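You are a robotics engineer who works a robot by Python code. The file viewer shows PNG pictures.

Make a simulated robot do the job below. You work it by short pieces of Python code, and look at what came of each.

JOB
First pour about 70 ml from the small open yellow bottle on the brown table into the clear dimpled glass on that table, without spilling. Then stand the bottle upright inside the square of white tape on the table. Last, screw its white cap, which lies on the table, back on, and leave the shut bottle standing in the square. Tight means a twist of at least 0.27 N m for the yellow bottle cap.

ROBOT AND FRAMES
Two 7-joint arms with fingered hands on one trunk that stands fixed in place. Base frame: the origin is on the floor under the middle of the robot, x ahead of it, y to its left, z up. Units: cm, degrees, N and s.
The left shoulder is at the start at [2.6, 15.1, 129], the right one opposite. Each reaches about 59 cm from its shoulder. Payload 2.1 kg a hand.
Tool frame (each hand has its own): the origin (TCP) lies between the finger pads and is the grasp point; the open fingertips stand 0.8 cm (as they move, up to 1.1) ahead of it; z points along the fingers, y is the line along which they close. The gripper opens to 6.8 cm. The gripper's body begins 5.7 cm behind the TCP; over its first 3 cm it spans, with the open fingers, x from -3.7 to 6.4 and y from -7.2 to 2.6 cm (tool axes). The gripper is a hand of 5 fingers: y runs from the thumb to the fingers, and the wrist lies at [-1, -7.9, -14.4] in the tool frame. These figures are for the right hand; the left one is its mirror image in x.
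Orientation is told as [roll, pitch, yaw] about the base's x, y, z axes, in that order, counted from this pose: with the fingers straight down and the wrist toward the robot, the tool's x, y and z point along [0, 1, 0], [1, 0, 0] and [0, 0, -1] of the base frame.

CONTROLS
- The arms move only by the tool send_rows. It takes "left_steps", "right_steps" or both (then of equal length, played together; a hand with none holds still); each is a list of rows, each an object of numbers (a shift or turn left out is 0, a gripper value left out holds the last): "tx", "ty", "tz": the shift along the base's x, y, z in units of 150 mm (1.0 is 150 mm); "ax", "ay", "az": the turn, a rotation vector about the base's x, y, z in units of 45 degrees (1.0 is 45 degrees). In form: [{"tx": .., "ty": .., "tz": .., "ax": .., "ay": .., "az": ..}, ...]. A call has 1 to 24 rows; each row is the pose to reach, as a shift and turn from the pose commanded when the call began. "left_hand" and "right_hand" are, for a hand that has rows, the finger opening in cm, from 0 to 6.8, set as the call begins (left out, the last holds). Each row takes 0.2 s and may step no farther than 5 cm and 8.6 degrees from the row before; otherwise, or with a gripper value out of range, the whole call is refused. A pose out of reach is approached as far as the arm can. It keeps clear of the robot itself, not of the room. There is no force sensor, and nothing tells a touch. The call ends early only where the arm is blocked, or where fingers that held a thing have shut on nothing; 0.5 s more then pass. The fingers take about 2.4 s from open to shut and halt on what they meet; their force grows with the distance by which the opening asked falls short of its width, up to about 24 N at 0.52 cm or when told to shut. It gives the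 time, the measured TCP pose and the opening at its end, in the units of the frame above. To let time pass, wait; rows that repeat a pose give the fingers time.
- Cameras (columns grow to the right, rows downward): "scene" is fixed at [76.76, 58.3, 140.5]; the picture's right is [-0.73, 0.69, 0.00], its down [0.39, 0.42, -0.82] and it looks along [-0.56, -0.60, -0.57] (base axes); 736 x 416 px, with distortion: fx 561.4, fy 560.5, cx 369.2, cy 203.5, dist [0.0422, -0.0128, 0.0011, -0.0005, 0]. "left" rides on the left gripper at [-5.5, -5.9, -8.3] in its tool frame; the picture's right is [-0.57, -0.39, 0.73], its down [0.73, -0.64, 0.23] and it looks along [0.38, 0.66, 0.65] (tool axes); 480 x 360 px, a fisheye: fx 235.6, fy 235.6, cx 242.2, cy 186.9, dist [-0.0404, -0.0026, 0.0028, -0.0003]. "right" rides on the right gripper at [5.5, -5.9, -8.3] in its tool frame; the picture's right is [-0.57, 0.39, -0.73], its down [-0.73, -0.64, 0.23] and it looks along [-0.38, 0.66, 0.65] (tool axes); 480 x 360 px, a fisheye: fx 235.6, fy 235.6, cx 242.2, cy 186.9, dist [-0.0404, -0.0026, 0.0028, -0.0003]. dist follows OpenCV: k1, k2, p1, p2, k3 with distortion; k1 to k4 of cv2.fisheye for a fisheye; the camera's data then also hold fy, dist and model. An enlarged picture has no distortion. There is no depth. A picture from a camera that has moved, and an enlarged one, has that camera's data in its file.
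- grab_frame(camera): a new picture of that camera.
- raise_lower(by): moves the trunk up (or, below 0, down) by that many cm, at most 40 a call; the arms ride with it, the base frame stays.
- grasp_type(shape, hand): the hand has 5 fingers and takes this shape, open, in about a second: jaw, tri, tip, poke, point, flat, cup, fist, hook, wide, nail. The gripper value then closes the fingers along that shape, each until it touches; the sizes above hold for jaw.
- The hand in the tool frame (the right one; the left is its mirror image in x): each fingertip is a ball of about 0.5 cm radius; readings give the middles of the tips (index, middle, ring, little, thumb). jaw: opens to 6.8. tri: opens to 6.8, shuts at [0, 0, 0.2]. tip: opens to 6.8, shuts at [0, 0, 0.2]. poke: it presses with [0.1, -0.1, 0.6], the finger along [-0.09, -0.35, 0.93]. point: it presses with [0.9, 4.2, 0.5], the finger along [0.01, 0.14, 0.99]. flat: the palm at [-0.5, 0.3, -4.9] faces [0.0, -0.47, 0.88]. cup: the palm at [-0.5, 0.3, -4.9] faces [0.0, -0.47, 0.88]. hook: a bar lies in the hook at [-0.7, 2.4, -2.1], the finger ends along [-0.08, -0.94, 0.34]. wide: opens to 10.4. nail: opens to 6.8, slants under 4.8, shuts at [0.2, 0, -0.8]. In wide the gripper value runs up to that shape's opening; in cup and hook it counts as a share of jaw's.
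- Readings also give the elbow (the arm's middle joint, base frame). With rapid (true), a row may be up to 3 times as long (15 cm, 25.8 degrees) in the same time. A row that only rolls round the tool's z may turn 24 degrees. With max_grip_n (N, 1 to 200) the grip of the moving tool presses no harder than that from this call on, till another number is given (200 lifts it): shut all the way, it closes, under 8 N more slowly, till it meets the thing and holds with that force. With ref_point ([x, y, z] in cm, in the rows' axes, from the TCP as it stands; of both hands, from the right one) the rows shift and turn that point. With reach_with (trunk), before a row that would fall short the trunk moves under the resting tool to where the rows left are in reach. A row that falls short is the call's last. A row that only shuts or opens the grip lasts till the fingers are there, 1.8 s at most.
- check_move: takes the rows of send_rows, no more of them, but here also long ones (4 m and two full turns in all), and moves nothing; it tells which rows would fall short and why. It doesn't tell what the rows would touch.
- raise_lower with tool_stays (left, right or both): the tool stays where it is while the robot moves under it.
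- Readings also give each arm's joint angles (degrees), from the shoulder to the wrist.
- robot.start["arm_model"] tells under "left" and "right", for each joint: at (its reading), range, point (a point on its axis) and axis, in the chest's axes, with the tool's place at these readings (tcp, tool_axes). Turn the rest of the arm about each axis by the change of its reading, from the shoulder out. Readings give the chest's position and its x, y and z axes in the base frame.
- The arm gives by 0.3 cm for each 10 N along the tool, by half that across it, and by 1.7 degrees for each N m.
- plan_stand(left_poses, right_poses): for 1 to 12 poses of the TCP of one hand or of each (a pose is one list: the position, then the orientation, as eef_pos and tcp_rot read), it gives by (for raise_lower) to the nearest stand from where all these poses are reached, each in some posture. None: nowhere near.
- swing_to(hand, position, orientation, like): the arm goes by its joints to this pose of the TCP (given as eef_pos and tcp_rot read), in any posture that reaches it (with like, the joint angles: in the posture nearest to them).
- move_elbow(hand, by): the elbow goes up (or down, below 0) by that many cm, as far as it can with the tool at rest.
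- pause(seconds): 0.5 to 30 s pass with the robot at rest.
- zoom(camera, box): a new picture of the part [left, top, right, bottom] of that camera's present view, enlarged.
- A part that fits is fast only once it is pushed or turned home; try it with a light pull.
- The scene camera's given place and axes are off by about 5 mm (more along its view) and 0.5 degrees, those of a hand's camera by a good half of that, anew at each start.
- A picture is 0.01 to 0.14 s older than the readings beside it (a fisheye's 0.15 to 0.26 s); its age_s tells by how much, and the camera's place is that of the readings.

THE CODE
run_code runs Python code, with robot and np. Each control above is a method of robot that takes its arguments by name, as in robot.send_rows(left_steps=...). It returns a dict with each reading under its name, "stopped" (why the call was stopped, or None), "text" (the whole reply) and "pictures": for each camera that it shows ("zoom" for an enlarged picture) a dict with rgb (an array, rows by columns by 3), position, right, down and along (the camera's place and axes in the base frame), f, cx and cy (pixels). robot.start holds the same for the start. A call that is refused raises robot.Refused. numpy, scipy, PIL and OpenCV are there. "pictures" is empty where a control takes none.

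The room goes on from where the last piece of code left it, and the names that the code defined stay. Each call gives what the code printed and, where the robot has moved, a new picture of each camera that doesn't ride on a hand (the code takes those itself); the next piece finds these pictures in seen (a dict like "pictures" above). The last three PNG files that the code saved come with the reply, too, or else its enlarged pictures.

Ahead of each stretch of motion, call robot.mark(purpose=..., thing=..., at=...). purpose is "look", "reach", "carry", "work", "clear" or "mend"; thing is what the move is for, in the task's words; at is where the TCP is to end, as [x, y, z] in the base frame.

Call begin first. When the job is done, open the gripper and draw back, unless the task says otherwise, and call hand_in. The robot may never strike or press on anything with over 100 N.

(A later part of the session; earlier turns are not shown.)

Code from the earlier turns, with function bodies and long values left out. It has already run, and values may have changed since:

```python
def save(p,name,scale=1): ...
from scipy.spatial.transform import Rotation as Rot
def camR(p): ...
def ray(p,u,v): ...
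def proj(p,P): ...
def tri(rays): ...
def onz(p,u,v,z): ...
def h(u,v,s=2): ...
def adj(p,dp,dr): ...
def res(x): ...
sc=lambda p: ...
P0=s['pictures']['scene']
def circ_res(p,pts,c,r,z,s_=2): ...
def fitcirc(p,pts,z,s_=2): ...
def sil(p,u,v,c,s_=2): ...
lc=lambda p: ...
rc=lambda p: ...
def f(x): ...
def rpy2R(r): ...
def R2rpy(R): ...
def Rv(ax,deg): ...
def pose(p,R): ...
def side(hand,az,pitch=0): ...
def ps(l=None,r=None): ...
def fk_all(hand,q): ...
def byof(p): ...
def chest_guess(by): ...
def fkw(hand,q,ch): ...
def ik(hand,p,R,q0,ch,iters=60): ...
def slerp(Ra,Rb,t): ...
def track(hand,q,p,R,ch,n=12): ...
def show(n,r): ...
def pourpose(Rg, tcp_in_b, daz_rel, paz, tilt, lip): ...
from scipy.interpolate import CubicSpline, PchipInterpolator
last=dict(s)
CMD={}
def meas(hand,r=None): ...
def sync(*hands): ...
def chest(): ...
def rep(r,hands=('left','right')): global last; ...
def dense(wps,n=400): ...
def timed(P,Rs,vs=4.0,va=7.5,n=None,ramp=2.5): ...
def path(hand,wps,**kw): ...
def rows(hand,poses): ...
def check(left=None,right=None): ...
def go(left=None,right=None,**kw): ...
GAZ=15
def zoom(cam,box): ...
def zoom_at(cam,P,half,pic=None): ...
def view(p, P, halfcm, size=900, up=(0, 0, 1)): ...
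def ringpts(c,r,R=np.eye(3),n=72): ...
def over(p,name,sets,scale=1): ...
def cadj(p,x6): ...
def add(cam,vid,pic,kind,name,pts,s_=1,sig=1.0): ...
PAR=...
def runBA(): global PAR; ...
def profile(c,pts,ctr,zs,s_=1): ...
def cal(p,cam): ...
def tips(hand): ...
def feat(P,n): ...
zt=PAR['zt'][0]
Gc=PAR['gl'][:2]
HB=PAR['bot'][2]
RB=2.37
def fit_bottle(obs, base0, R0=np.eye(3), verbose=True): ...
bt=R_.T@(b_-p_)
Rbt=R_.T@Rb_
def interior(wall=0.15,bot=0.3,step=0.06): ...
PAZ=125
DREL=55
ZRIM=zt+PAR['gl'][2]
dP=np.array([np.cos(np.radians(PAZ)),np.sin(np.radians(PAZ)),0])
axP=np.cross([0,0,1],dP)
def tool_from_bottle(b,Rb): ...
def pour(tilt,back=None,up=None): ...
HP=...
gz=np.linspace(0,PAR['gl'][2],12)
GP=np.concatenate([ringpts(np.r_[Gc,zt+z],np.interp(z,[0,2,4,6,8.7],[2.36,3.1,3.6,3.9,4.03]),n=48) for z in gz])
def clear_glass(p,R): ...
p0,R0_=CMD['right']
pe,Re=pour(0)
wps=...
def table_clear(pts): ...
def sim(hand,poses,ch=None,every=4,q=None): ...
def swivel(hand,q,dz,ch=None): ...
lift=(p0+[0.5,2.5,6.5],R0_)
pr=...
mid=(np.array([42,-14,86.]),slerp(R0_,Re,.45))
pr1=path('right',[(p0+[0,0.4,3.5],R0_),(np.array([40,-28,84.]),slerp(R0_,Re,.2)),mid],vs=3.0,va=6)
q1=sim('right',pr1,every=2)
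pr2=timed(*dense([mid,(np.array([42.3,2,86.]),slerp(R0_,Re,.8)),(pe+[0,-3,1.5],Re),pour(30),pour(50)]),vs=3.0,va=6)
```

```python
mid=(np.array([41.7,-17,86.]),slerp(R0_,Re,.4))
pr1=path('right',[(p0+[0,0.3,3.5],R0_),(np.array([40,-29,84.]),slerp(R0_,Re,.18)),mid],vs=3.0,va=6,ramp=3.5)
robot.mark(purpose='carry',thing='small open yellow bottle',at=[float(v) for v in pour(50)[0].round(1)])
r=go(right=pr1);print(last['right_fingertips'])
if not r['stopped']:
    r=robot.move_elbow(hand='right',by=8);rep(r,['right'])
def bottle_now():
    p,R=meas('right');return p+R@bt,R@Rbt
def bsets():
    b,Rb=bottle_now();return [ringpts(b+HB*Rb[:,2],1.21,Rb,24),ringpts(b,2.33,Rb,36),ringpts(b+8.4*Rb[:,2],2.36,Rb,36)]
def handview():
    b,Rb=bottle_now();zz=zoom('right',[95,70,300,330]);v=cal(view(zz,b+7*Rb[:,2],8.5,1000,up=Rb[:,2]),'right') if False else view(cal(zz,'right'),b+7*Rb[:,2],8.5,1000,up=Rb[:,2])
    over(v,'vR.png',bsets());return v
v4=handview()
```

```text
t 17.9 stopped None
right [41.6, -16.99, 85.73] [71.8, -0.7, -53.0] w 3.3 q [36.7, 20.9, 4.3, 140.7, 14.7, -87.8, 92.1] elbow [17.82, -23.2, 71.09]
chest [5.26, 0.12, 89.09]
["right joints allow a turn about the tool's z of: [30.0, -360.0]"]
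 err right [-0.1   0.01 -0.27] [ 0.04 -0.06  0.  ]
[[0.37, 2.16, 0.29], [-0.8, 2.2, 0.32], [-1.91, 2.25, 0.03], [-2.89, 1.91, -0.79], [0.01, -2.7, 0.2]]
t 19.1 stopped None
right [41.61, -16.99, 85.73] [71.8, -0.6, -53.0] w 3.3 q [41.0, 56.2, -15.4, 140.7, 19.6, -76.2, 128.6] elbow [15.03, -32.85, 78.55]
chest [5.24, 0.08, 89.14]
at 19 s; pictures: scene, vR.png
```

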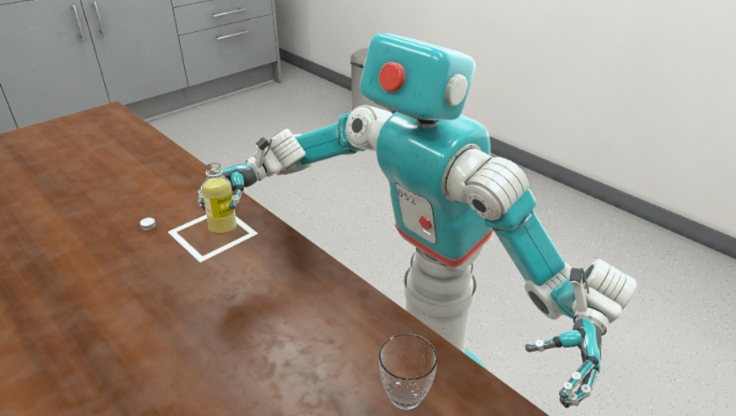

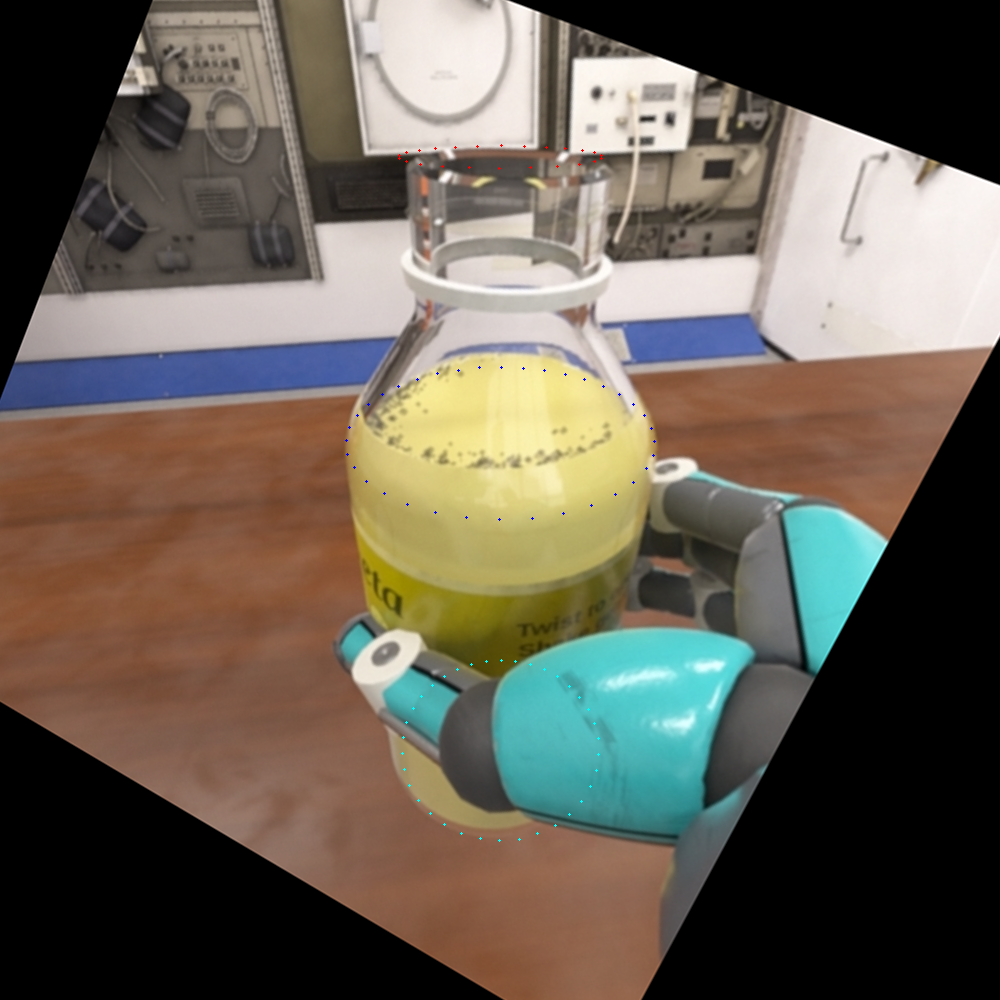

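```python
b,Rb=bottle_now()
s4=cal(zoom_at('scene',b+6*Rb[:,2],42,P0),'scene');over(s4,'z.png',bsets()+[tips('right')],2)
print(last['right_fingertips'])
```

```text
[[0.37, 2.16, 0.29], [-0.8, 2.2, 0.32], [-1.91, 2.25, 0.03], [-2.89, 1.91, -0.79], [0.01, -2.7, 0.2]]
at 19 s; pictures: z.png
```

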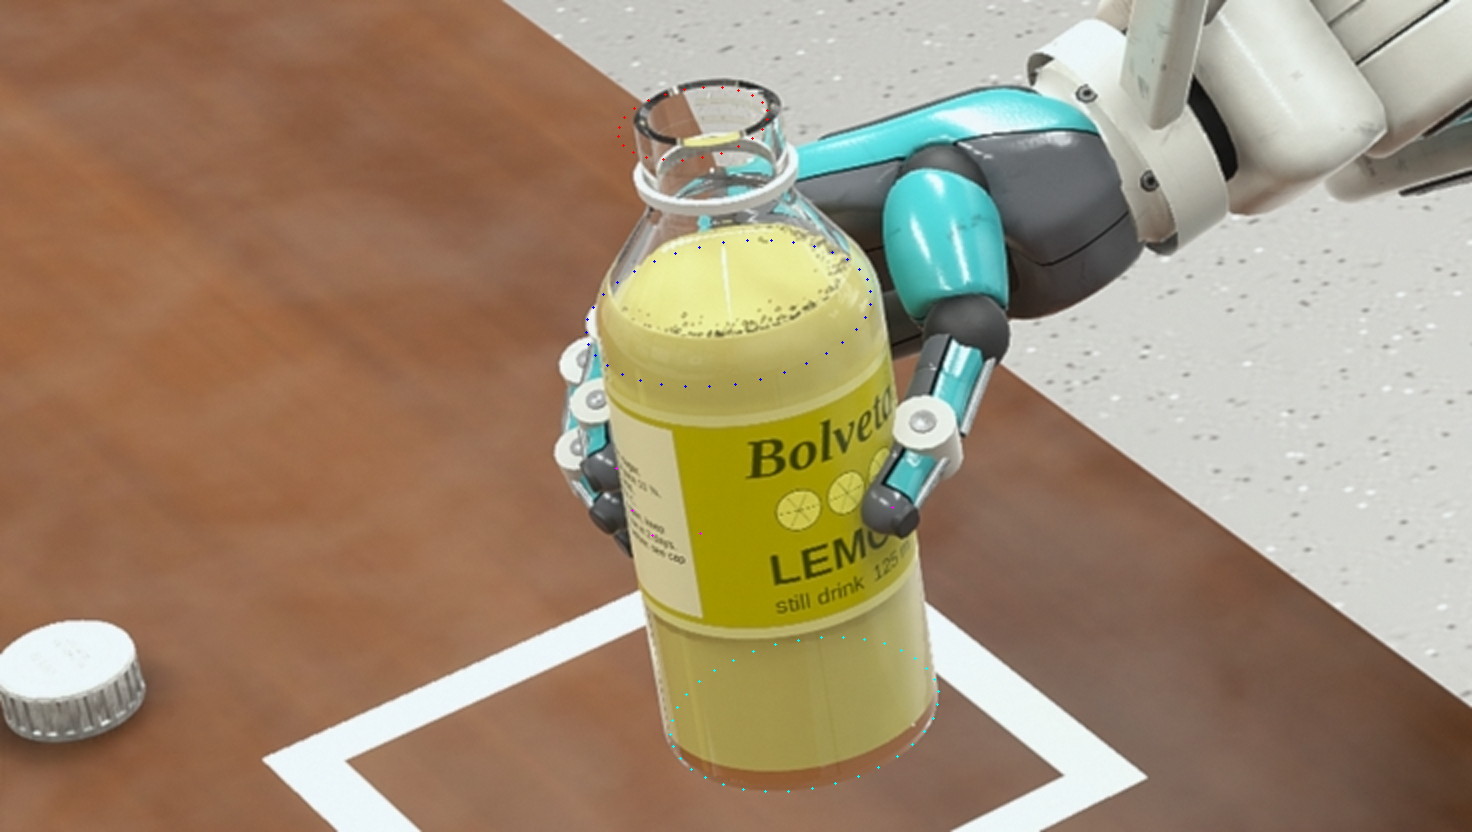

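```python
b_,Rb_=fit_bottle([(v4,'ci',(HB,1.21),[(406,168),(450,151),(510,148),(570,152),(612,169),(510,184)],1,.05),
 (v4,'si',(0,RB),[(353,510),(368,600),(391,745),(650,505),(636,570),(625,620)],1,.04),
 (v4,'ci',(.03,2.31),[(410,797),(445,827),(490,837),(530,831)],1,.05),
 (s4,'ci',(HB,1.21),[(633,123),(655,94),(715,78),(760,84),(782,106),(758,134),(697,148),(652,143)],2,.05),
 (s4,'si',(0,RB),[(610,400),(645,605),(664,720),(890,345),(920,555),(937,675)],2,.05),
 (s4,'ci',(.03,2.31),[(672,748),(715,782),(783,792),(855,777),(910,745),(936,705)],2,.05)],b,Rb)
p_,R_=meas('right');bt=R_.T@(b_-p_);Rbt=R_.T@Rb_;print(bt,Rbt[:,2]*100)
pe,Re=pour(0)
pr2=path('right',[(np.array([42.3,1,86.]),slerp(CMD['right'][1],Re,.62)),(pe+[0,-3,1.7],Re),(pour(30)[0]+[0,0,.4],pour(30)[1]),(pour(50)[0]+[0,0,.3],pour(50)[1])],vs=3.0,va=6,ramp=3)
print(len(pr2));q=sim('right',pr2,every=3);print([clear_glass(*x) for x in pr2[10:]]);check(right=pr2)
```

```text
base [ 41.39 -16.87  80.56] axis [-4.06 -4.26 99.83] mouth [ 40.9  -17.39  92.62] res [ 1.3 -0.8 -0.4 -0.3 -0.5  0.9  0.5  0.3  0.4 -0.2  0.1  0.4  0.8  0.7  0.   0.3  0.4  1.1  1.2  0.6 -0.5 -0.2 -0.2  0.3 -0.4 -0.2  0.2 -0.  -0.1
 -0.2  0.6  0.2  0.3 -0.4 -1.3 -0.6]
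[-4.95 -0.28  1.51] [ 93.     2.01 -36.7 ]
22
0 [ 41.73 -16.5   86.  ] [ 42.  56. -16. 140.  20. -76. 128.] 0.01 elb [ 15.4  -32.45  78.71] wr [ 25.79 -18.71  89.47] tbl 8.8
3 [42.07 -9.53 86.  ] [ 54.  42. -30. 139.  15. -82. 124.] 0.0 elb [ 19.81 -28.56  77.37] wr [ 26.61 -13.83  89.6 ] tbl 4.9
6 [42.29 -0.55 86.  ] [ 63.  26. -43. 131.  11. -84. 121.] 0.0 elb [ 23.83 -22.76  77.07] wr [27.87 -7.48 89.83] tbl 3.2
9 [42.23  8.38 85.29] [ 67.  10. -52. 117.   8. -79. 121.] 0.0 elb [ 25.67 -16.73  77.32] wr [29.12 -0.71 89.32] tbl 3.3
12 [42.16 15.62 83.38] [ 71.  -1. -61. 101.   3. -70. 118.] 0.0 elb [ 26.2  -12.16  78.37] wr [29.96  5.47 87.72] tbl 4.4
15 [42.21 17.11 82.25] [ 76.  -5. -69.  96.  -4. -73. 112.] 0.0 elb [ 26.63 -10.69  79.74] wr [29.07  8.25 86.67] tbl 5.8
18 [42.09 17.76 81.54] [ 80.  -7. -77.  92.  -9. -76. 105.] 0.0 elb [26.93 -9.66 81.03] wr [28.09 10.11 85.57] tbl 7.0
21 [41.87 17.89 81.3 ] [ 82.  -8. -80.  91. -10. -78. 101.] 0.0 elb [27.07 -9.31 81.63] wr [27.54 10.72 85.02] tbl 7.7
[(np.float64(9.22), 0, np.float64(7.21)), (np.float64(6.72), 0, np.float64(4.6)), (np.float64(5.22), 0, np.float64(3.81)), (np.float64(4.3), 0, np.float64(3.55)), (np.float64(3.61), 0, np.float64(3.37)), (np.float64(3.05), 0, np.float64(3.21)), (np.float64(2.61), 0, np.float64(3.03)), (np.float64(2.26), 0, np.float64(2.79)), (np.float64(1.96), 0, np.float64(2.48)), (np.float64(1.78), 1, np.float64(2.22)), (np.float64(1.73), 1, np.float64(2.08)), (np.float64(1.72), 1, np.float64(2.04))]
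every row is in reach
right fingertips at the last pose, as now bent (base frame): [[43.6, 18.1, 82.4], [44.1, 17.0, 82.1], [44.1, 15.9, 81.7], [43.7, 14.7, 81.6], [40.0, 18.1, 79.3]]
at 19 s; pictures: scene
```

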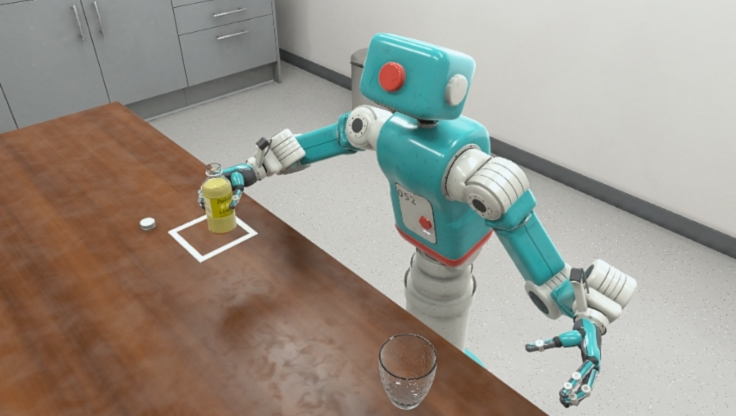

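```python
r=go(right=pr2);print(last['right_fingertips'])
def pourviews(ov=True):
    b,Rb=bottle_now()
    sv=cal(zoom('scene',[315,285,465,416]),'scene')
    lv=view(cal(zoom('left',[330,215,480,360]),'left'),np.r_[Gc-dP[:2]*2,77.5],9.5,1100)
    gs=[ringpts(np.r_[Gc,ZRIM],4.03,n=36)]
    over(sv,'z.png',bsets()+gs if ov else [],2);over(lv,'vL.png',bsets()+gs if ov else [])
    return sv,lv,handview()
s5,l5,v5=pourviews()
```

```text
t 23.8 stopped None
right [41.98, 17.77, 81.23] [33.5, -39.8, -6.9] w 3.22 q [92.0, -7.3, -89.3, 91.6, -3.0, -79.5, 111.7] elbow [27.66, -9.79, 84.75]
chest [5.38, 0.27, 88.97]
["right joints allow a turn about the tool's z of: [50.0, -170.0]"]
 err right [ 0.11 -0.12 -0.07] [-0.03 -0.02 -0.29]
[[0.25, 2.16, 0.28], [-0.75, 2.24, 0.3], [-1.84, 2.22, -0.01], [-2.86, 1.85, -0.83], [0.06, -2.69, 0.29]]
at 24 s; pictures: scene, z.png, vL.png, vR.png
```

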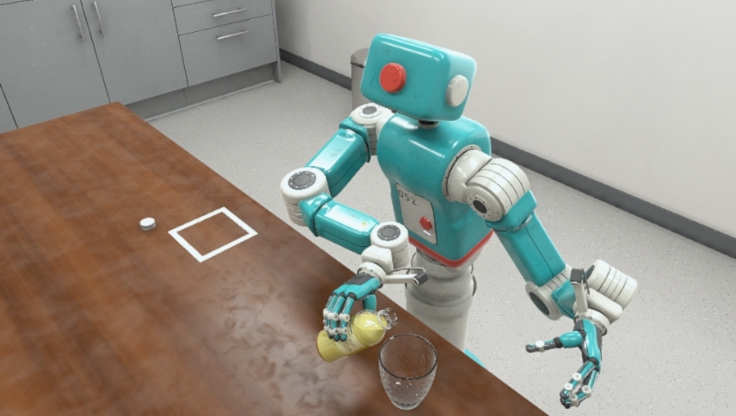

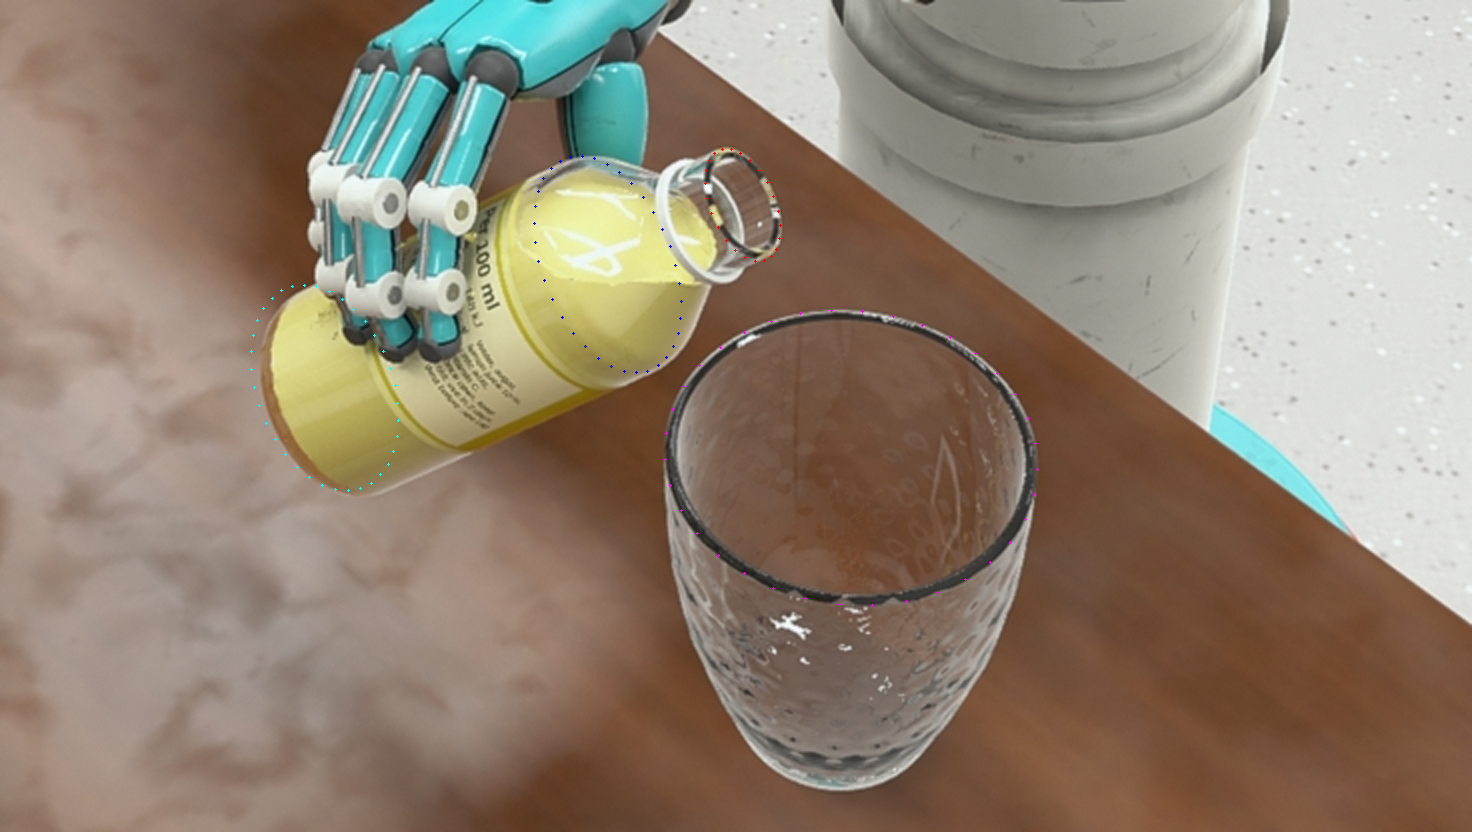

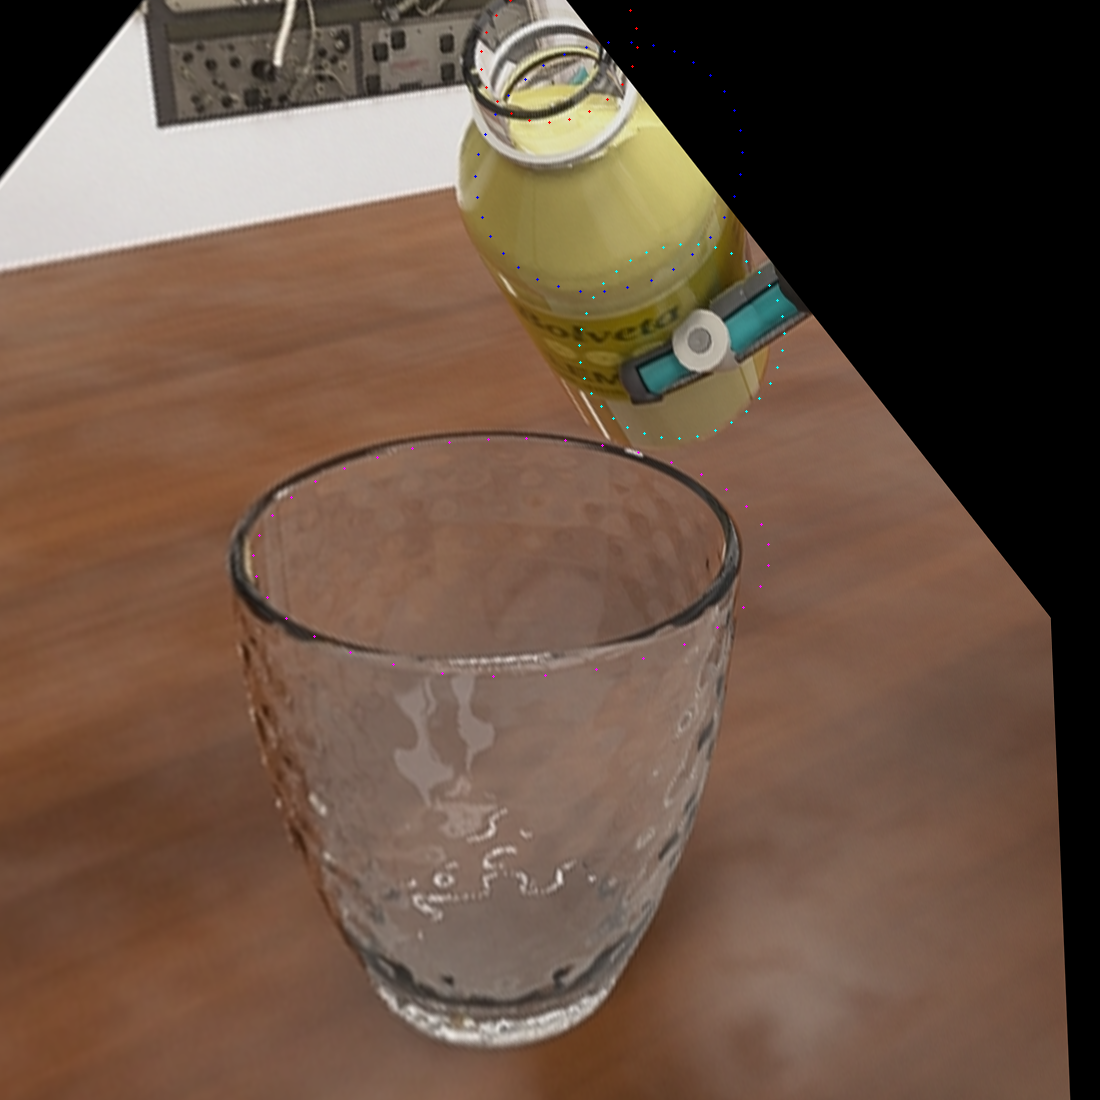

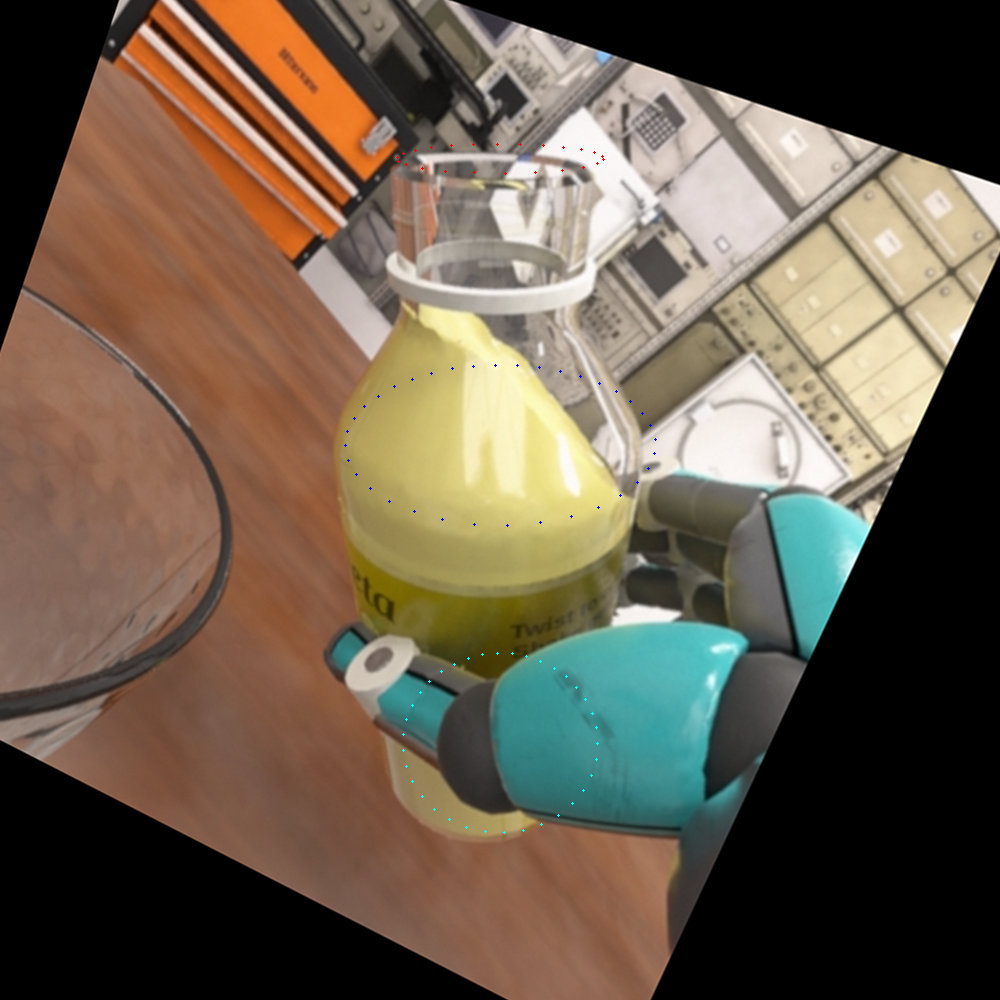

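```python
robot.mark(purpose='work',thing='small open yellow bottle',at=[float(v) for v in pour(83)[0].round(1)])
ts=PchipInterpolator([0,1,5,14,22,24],[50,51.5,60.5,71,77.2,78])(np.arange(1,25))
pz=lambda t:(pour(t)[0]+[0,0,0.2],pour(t)[1])
r=go(right=[pz(t) for t in ts]);print(last['right_fingertips'])
s6,l6,v6=pourviews()
```

```text
t 29.3 stopped None
right [41.94, 17.71, 81.38] [-2.1, -53.6, 19.8] w 3.15 q [90.6, -10.0, -91.8, 90.0, -12.8, -81.9, 88.6] elbow [27.3, -8.55, 84.2]
chest [5.38, 0.28, 88.93]
["right joints allow a turn about the tool's z of: [30.0, -100.0]"]
 err right [ 0.03 -0.12 -0.19] [ 0.34  0.09 -0.04]
[[0.25, 2.16, 0.28], [-0.65, 2.18, 0.33], [-1.95, 2.11, 0.07], [-2.78, 1.7, -0.82], [0.4, -2.63, 0.2]]
at 32 s; pictures: scene, z.png, vL.png, vR.png
```

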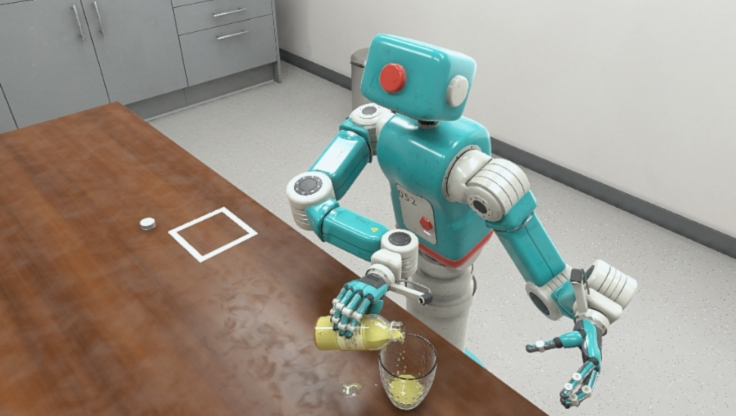

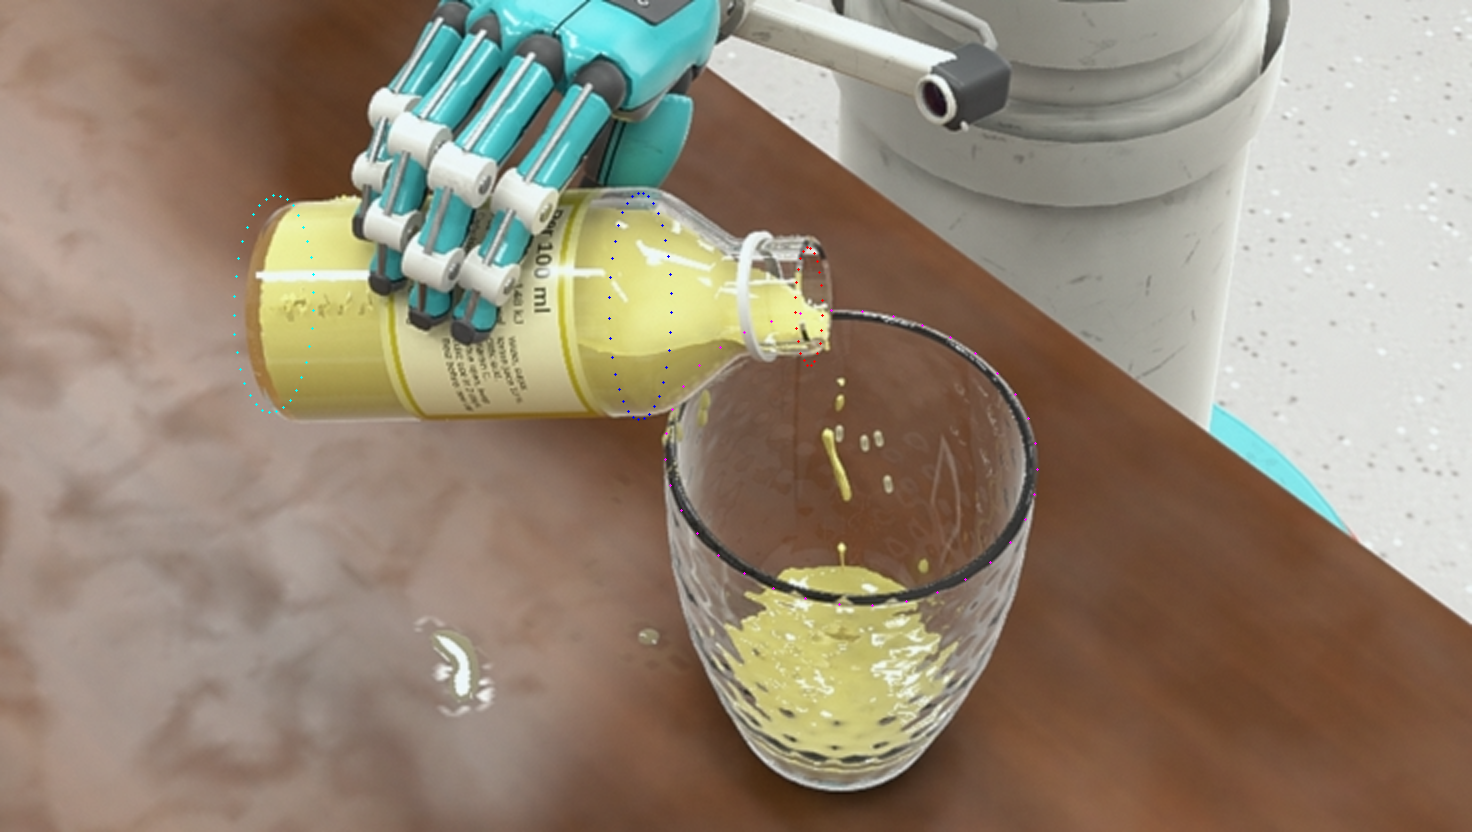

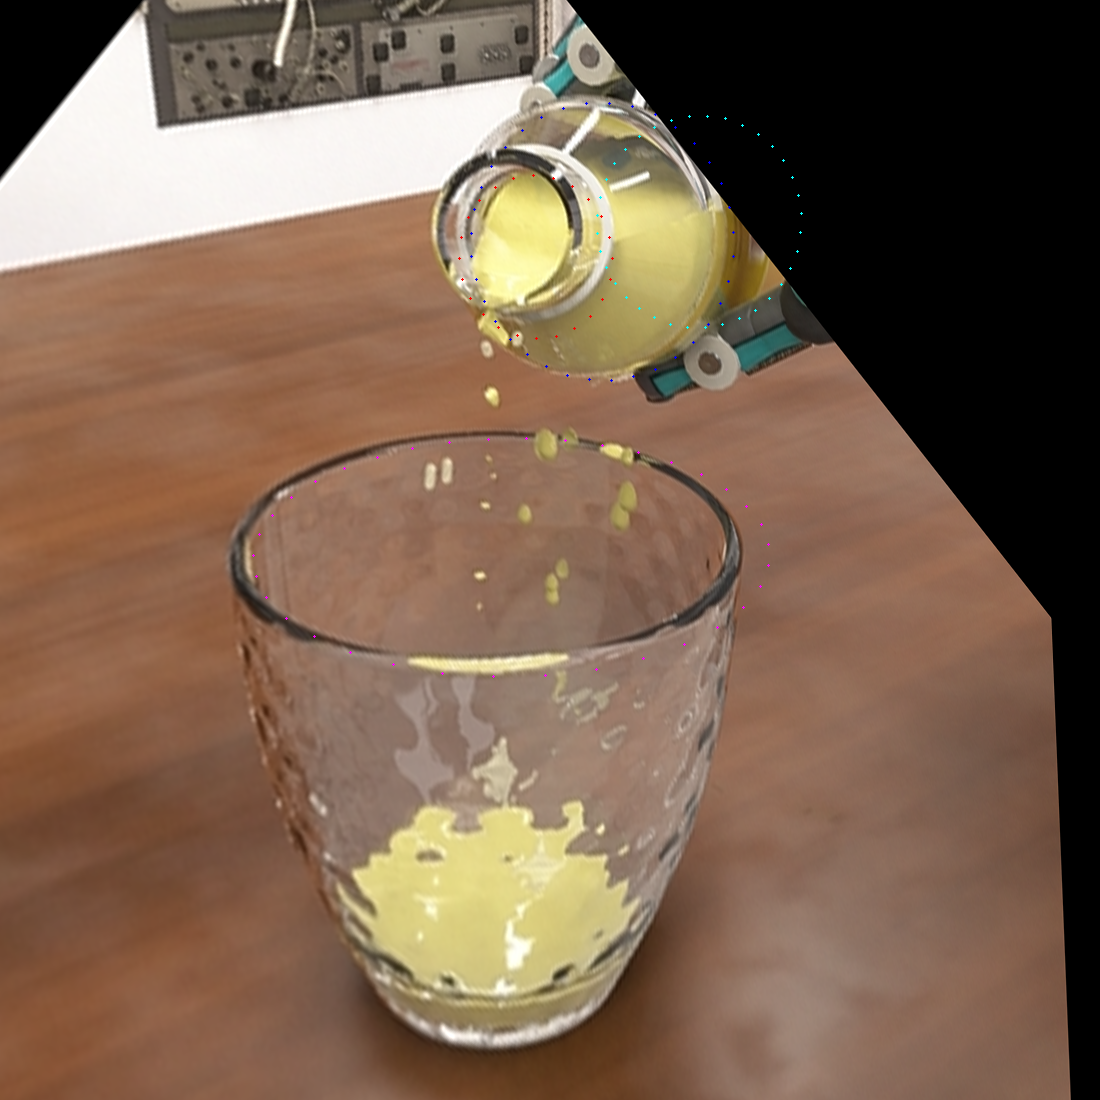

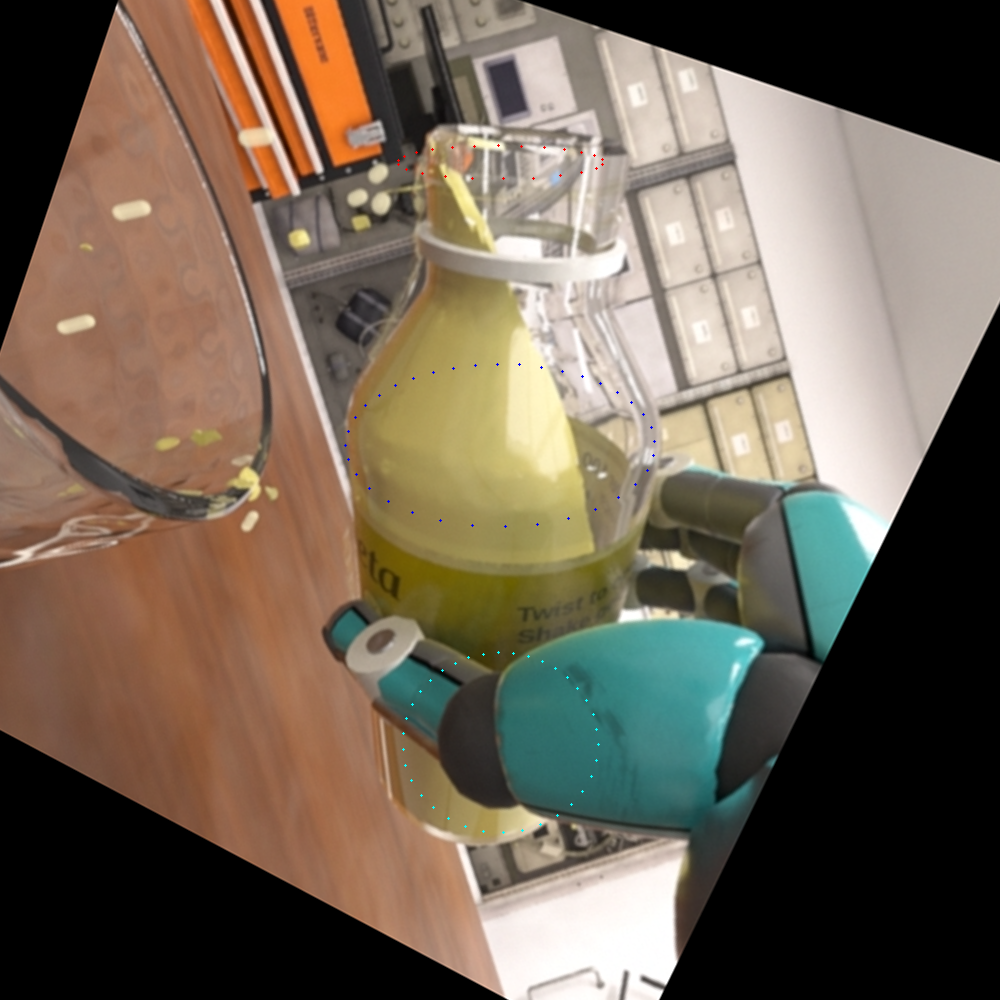

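```python
b,Rb=bottle_now()
b_,Rb_=fit_bottle([(v6,'ci',(HB,1.21),[(428,135),(470,124),(530,127),(590,137),(628,153)],1,.05),
 (v6,'si',(0,RB),[(352,500),(361,590),(376,750),(652,500),(637,570),(625,615)],1,.04),
 (v6,'ci',(.03,2.31),[(400,810),(440,835),(485,843),(530,835)],1,.05),
 (s6,'ci',(HB,1.21),[(808,235),(830,280),(829,330),(815,355),(797,290)],2,.08),
 (s6,'si',(0,RB),[(300,200),(600,187),(300,421),(450,420),(600,417)],2,.08),
 (s6,'ci',(.03,2.31),[(246,310),(252,250),(272,210),(252,370),(275,413)],2,.08)],b,Rb)
print('tilt',np.degrees(np.arccos(Rb_[2,2])),'az',np.degrees(np.arctan2(Rb_[1,2],Rb_[0,2])))
print('patch',onz(s6,*h(460,670),zt),onz(s6,*h(425,620),zt),onz(s6,*h(490,712),zt),'drop',onz(s6,*h(648,636),zt))
gzs=np.array([0,0.35,0.85,1.35,1.85,2.35,2.85,3.35,3.85,4.85,5.85,6.85,8.7]);gro=np.array([2.36,2.53,2.72,2.91,3.07,3.21,3.34,3.47,3.59,3.77,3.9,3.98,4.03])
def glevel(pic,u,v,s_=2,wall=0.22):
    zs=np.linspace(0.3,8,400);e=np.array([np.linalg.norm(onz(pic,*h(u,v,s_),zt+z)[:2]-Gc) for z in zs])-(np.interp(zs,gzs,gro)-wall)
    i=np.where(e[:-1]*e[1:]<0)[0];return zs[i]
def gvol(z,bot=0.7,wall=0.22):
    zs=np.linspace(bot,z,100);return float(np.mean(np.pi*(np.interp(zs,gzs,gro)-wall)**2)*(z-bot))
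lv=glevel(s6,838,566);print(lv,[gvol(lv[0],bb_) for bb_ in(.4,.7,1.0)])
s7,l7,v7=pourviews(False)
```

```text
base [44.04 13.41 79.9 ] axis [-53.04  79.87  28.42] mouth [37.63 23.06 83.34] res [ 0.   1.2  1.3  0.5 -0.1  0.9  0.6  0.4  0.   1.3  1.2  0.8 -0.3 -0.4  0.8  0.2 -0.3 -0.2  0.8 -0.   0.   0.   0.3  0.8  0.8  0.7  1.1  1.   1.2
  1.1]
tilt 73.48682686804499 az 123.58535303871862
patch [42.84 17.29 69.98] [42.51 15.67 69.98] [43.09 18.62 69.98] drop [38.99 19.59 69.98]
[1.46] [21.31239770051358, 15.945452041488489, 10.05385260981211]
at 33 s; pictures: z.png, vL.png, vR.png
```

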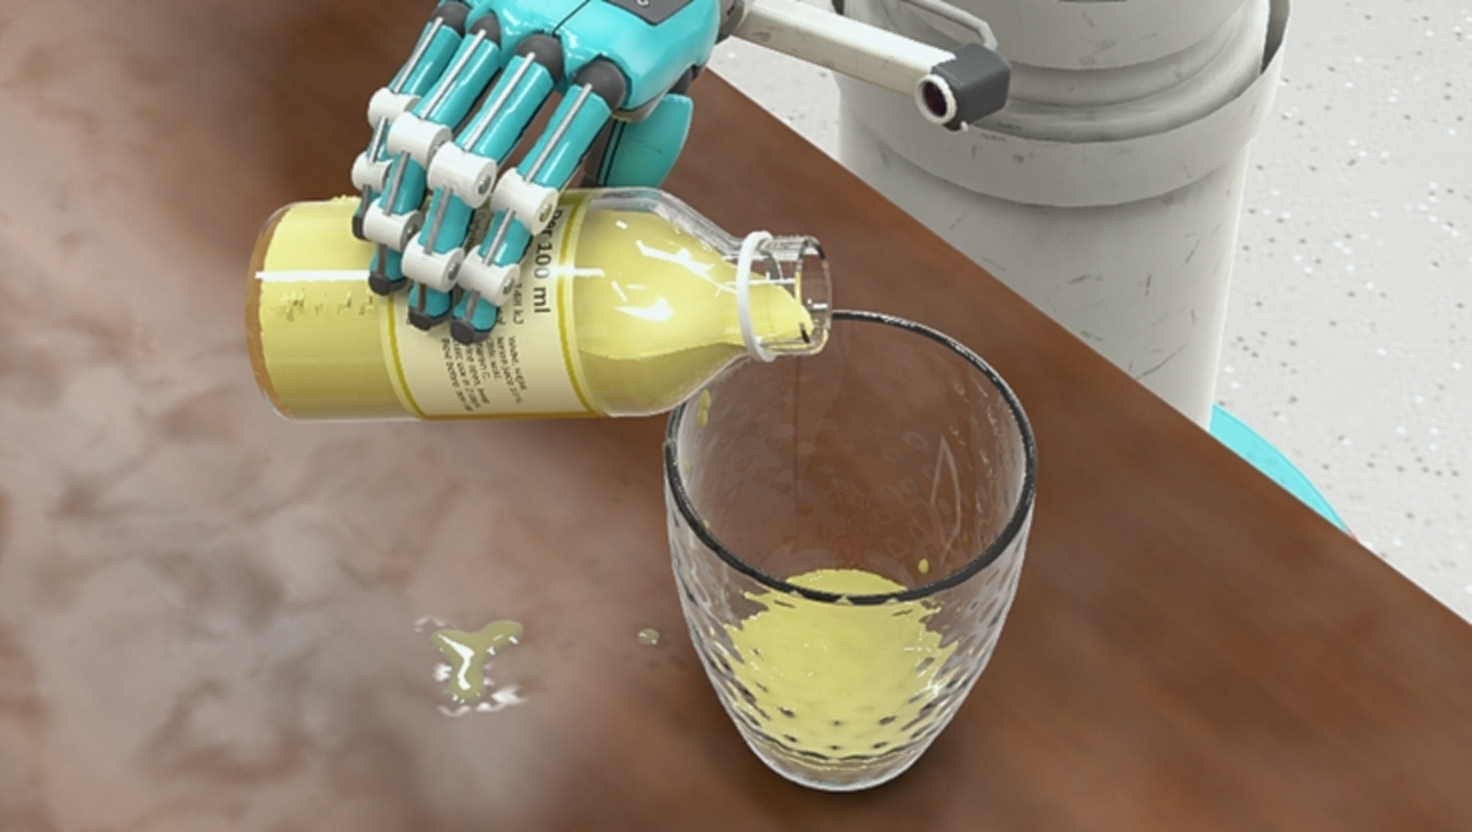

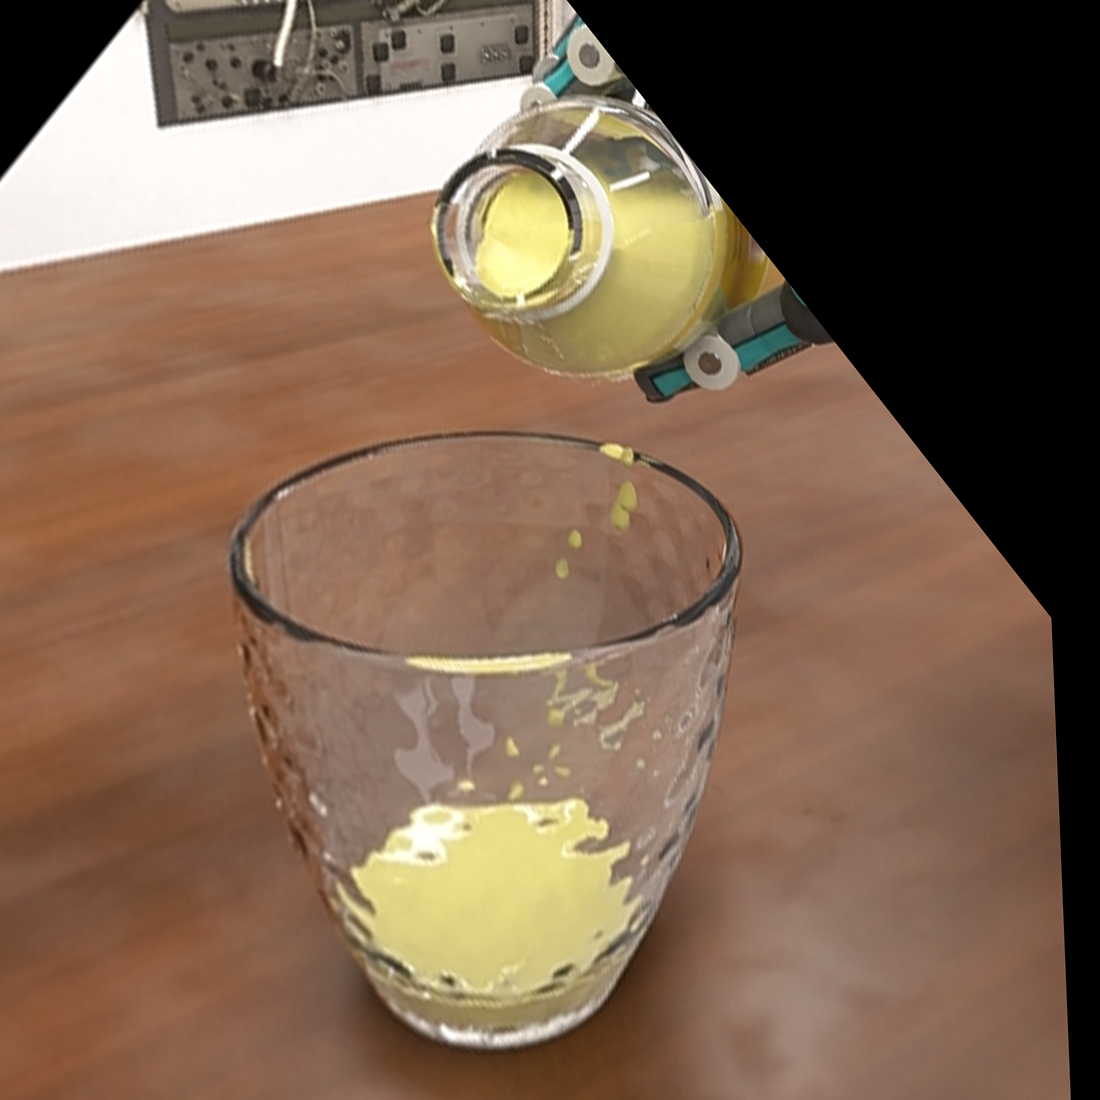

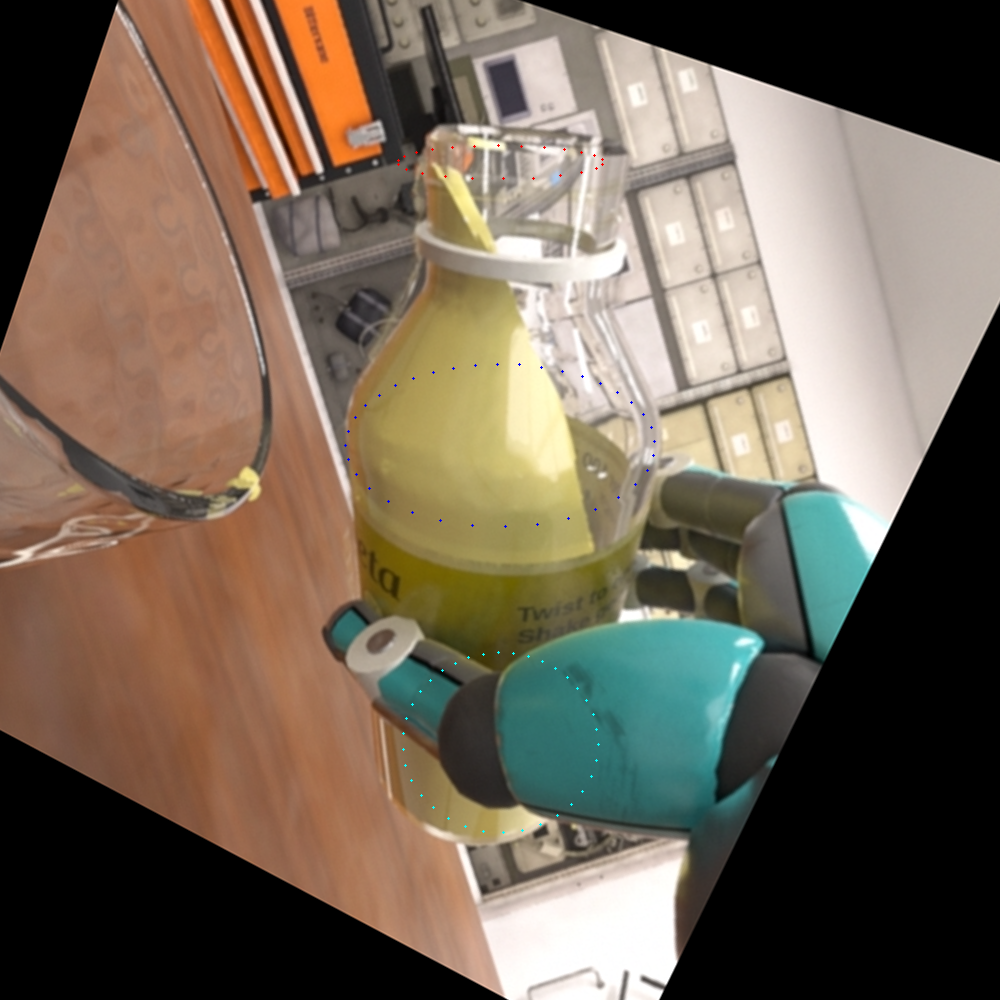

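```python
import time
p_,R_=meas('right');bt=R_.T@(b_-p_);Rbt=R_.T@Rb_;print(bt,Rbt[:,2]*100)
bz=np.array([0,8.2,8.5,8.75,9,9.5,10,10.35,HB]);bro=np.array([2.37,2.37,2.32,2.23,2.09,1.77,1.43,1.21,1.21])
def hit_bottle(pic,u,v,s_,b,Rb,wall=0.1):
    o,d=ray(pic,*h(u,v,s_));D=np.linalg.norm(b+6*Rb[:,2]-o);X=o+np.linspace(D-9,D+9,3000)[:,None]*d;Y=(X-b)@Rb
    m=(np.hypot(Y[:,0],Y[:,1])<np.interp(Y[:,2],bz,bro)-wall)&(Y[:,2]>0)&(Y[:,2]<HB);return X[m][0]
print('lip z',(b_+HB*Rb_[:,2])[2]-1.03*np.sin(np.radians(73.5)))
print([hit_bottle(v7,*uv,1,b_,Rb_)[2].round(2) for uv in[(592,550),(575,440),(545,365),(510,290)]],[hit_bottle(s7,*uv,2,b_,Rb_)[2].round(2) for uv in[(640,357),(585,346),(700,347)]])
Pv,dv,rn=interior(0.18,0.38);V0=(Pv[:,2]<9.1).sum()*dv
print(V0,{z:round(V0-((b_+Pv@Rb_.T)[:,2]<z).sum()*dv,1) for z in(82.2,82.35,82.45,82.55,82.65)})
box=[360,325,455,416]
rr_=robot.zoom(camera='scene',box=box);print(list(rr_));g0=cal(rr_['pictures']['zoom'],'scene')
far=np.arctan2(*(Gc-g0['position'][:2])[::-1]);phis=far+np.radians(np.arange(-60,61,4));zz=np.arange(0.8,5.5,0.02)
Wp=np.array([[np.r_[Gc+(np.interp(z,gzs,gro)-0.22)*np.array([np.cos(f_),np.sin(f_)]),zt+z] for z in zz] for f_ in phis])
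uv=proj(g0,Wp.reshape(-1,3)).round().astype(int).reshape(len(phis),len(zz),2)
o=g0['position'];Xr=o+(Wp-o)*((ZRIM-o[2])/(Wp[...,2:]-o[2]));vis=np.linalg.norm(Xr[...,:2]-Gc,axis=2)<3.68
def gauge(rgb):
    c=rgb[uv[...,1],uv[...,0]].astype(int);yel=c[...,1]>160;out=[]
    for i in range(len(phis)):
        k=np.where(vis[i])[0]
        if len(k)<5 or not yel[i,k[0]:k[0]+3].any(): continue
        y=yel[i,k[0]+2:];ny=np.convolve(~y,np.ones(6),'valid')>=6
        if ny.any(): out.append(zz[k[0]+2+np.argmax(ny)])
    return (float(np.median(out)) if out else np.nan),np.array(out)
t0=time.time();print(gauge(g0['rgb']),time.time()-t0);save(g0,'z.png',2)
print({z:[round(gvol(z,b0)) for b0 in(.4,.55,.7)] for z in(1.42,2.5,2.8,3,3.1,3.2,3.3,3.4)})
def pf(t): return pour(t,back=np.interp(t,[73.5,82,90],[0.65,-0.3,-0.3]),up=np.interp(t,[73.5,80,87.5],[3.65,3.1,2.45]))
def pb(t): return pour(t,back=np.interp(t,[68,80,87.5],[-1.0,-0.9,-0.3]),up=np.interp(t,[68,80,87.5],[4.5,3.3,2.45]))
print(CMD['right'][0],pf(73.5)[0],np.degrees(Rot.from_matrix(pf(73.5)[1]@CMD['right'][1].T).as_rotvec()))
print([clear_glass(*pf(t)) for t in(73.5,77,80,84,87.5)],[clear_glass(*pb(t)) for t in(84,80,75,68)])
```

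```text
[-4.71 -0.88  1.47] [ 91.76   9.32 -38.64]
lip z 82.35073042261291
[np.float64(82.8), np.float64(82.88), np.float64(82.77), np.float64(82.59)] [np.float64(82.79), np.float64(82.87), np.float64(82.69)]
128.95372799999998 {82.2: np.float64(28.0), 82.35: np.float64(22.8), 82.45: np.float64(19.4), 82.55: np.float64(16.1), 82.65: np.float64(13.0)}
['stopped', 'text', '4.62 times; it has an f, cx and cy of its own', 'pictures']
(1.3800000000000006, array([1.4 , 1.42, 1.36, 1.4 , 1.42, 1.4 , 1.4 , 1.38, 1.34, 1.38, 1.38, 1.34, 1.3 , 1.32, 1.36])) 0.006987333297729492
{1.42: [20, 18, 15], 2.5: [49, 46, 43], 2.8: [57, 55, 52], 3: [64, 61, 58], 3.1: [67, 64, 61], 3.2: [70, 67, 65], 3.3: [73, 71, 68], 3.4: [77, 74, 71]}
[41.91 17.83 81.57] [42.14 17.83 81.54] [ 0.45 -0.09  1.31]
[(np.float64(2.5), 1, np.float64(1.39)), (np.float64(2.31), 1, np.float64(1.27)), (np.float64(2.14), 1, np.float64(1.19)), (np.float64(2.1), 1, np.float64(1.13)), (np.float64(2.22), 1, np.float64(1.11))] [(np.float64(1.9), 1, np.float64(1.19)), (np.float64(1.52), 1, np.float64(1.24)), (np.float64(1.3), 1, np.float64(1.23)), (np.float64(0.91), 1, np.float64(1.13))]
at 33 s; pictures: z.png
```

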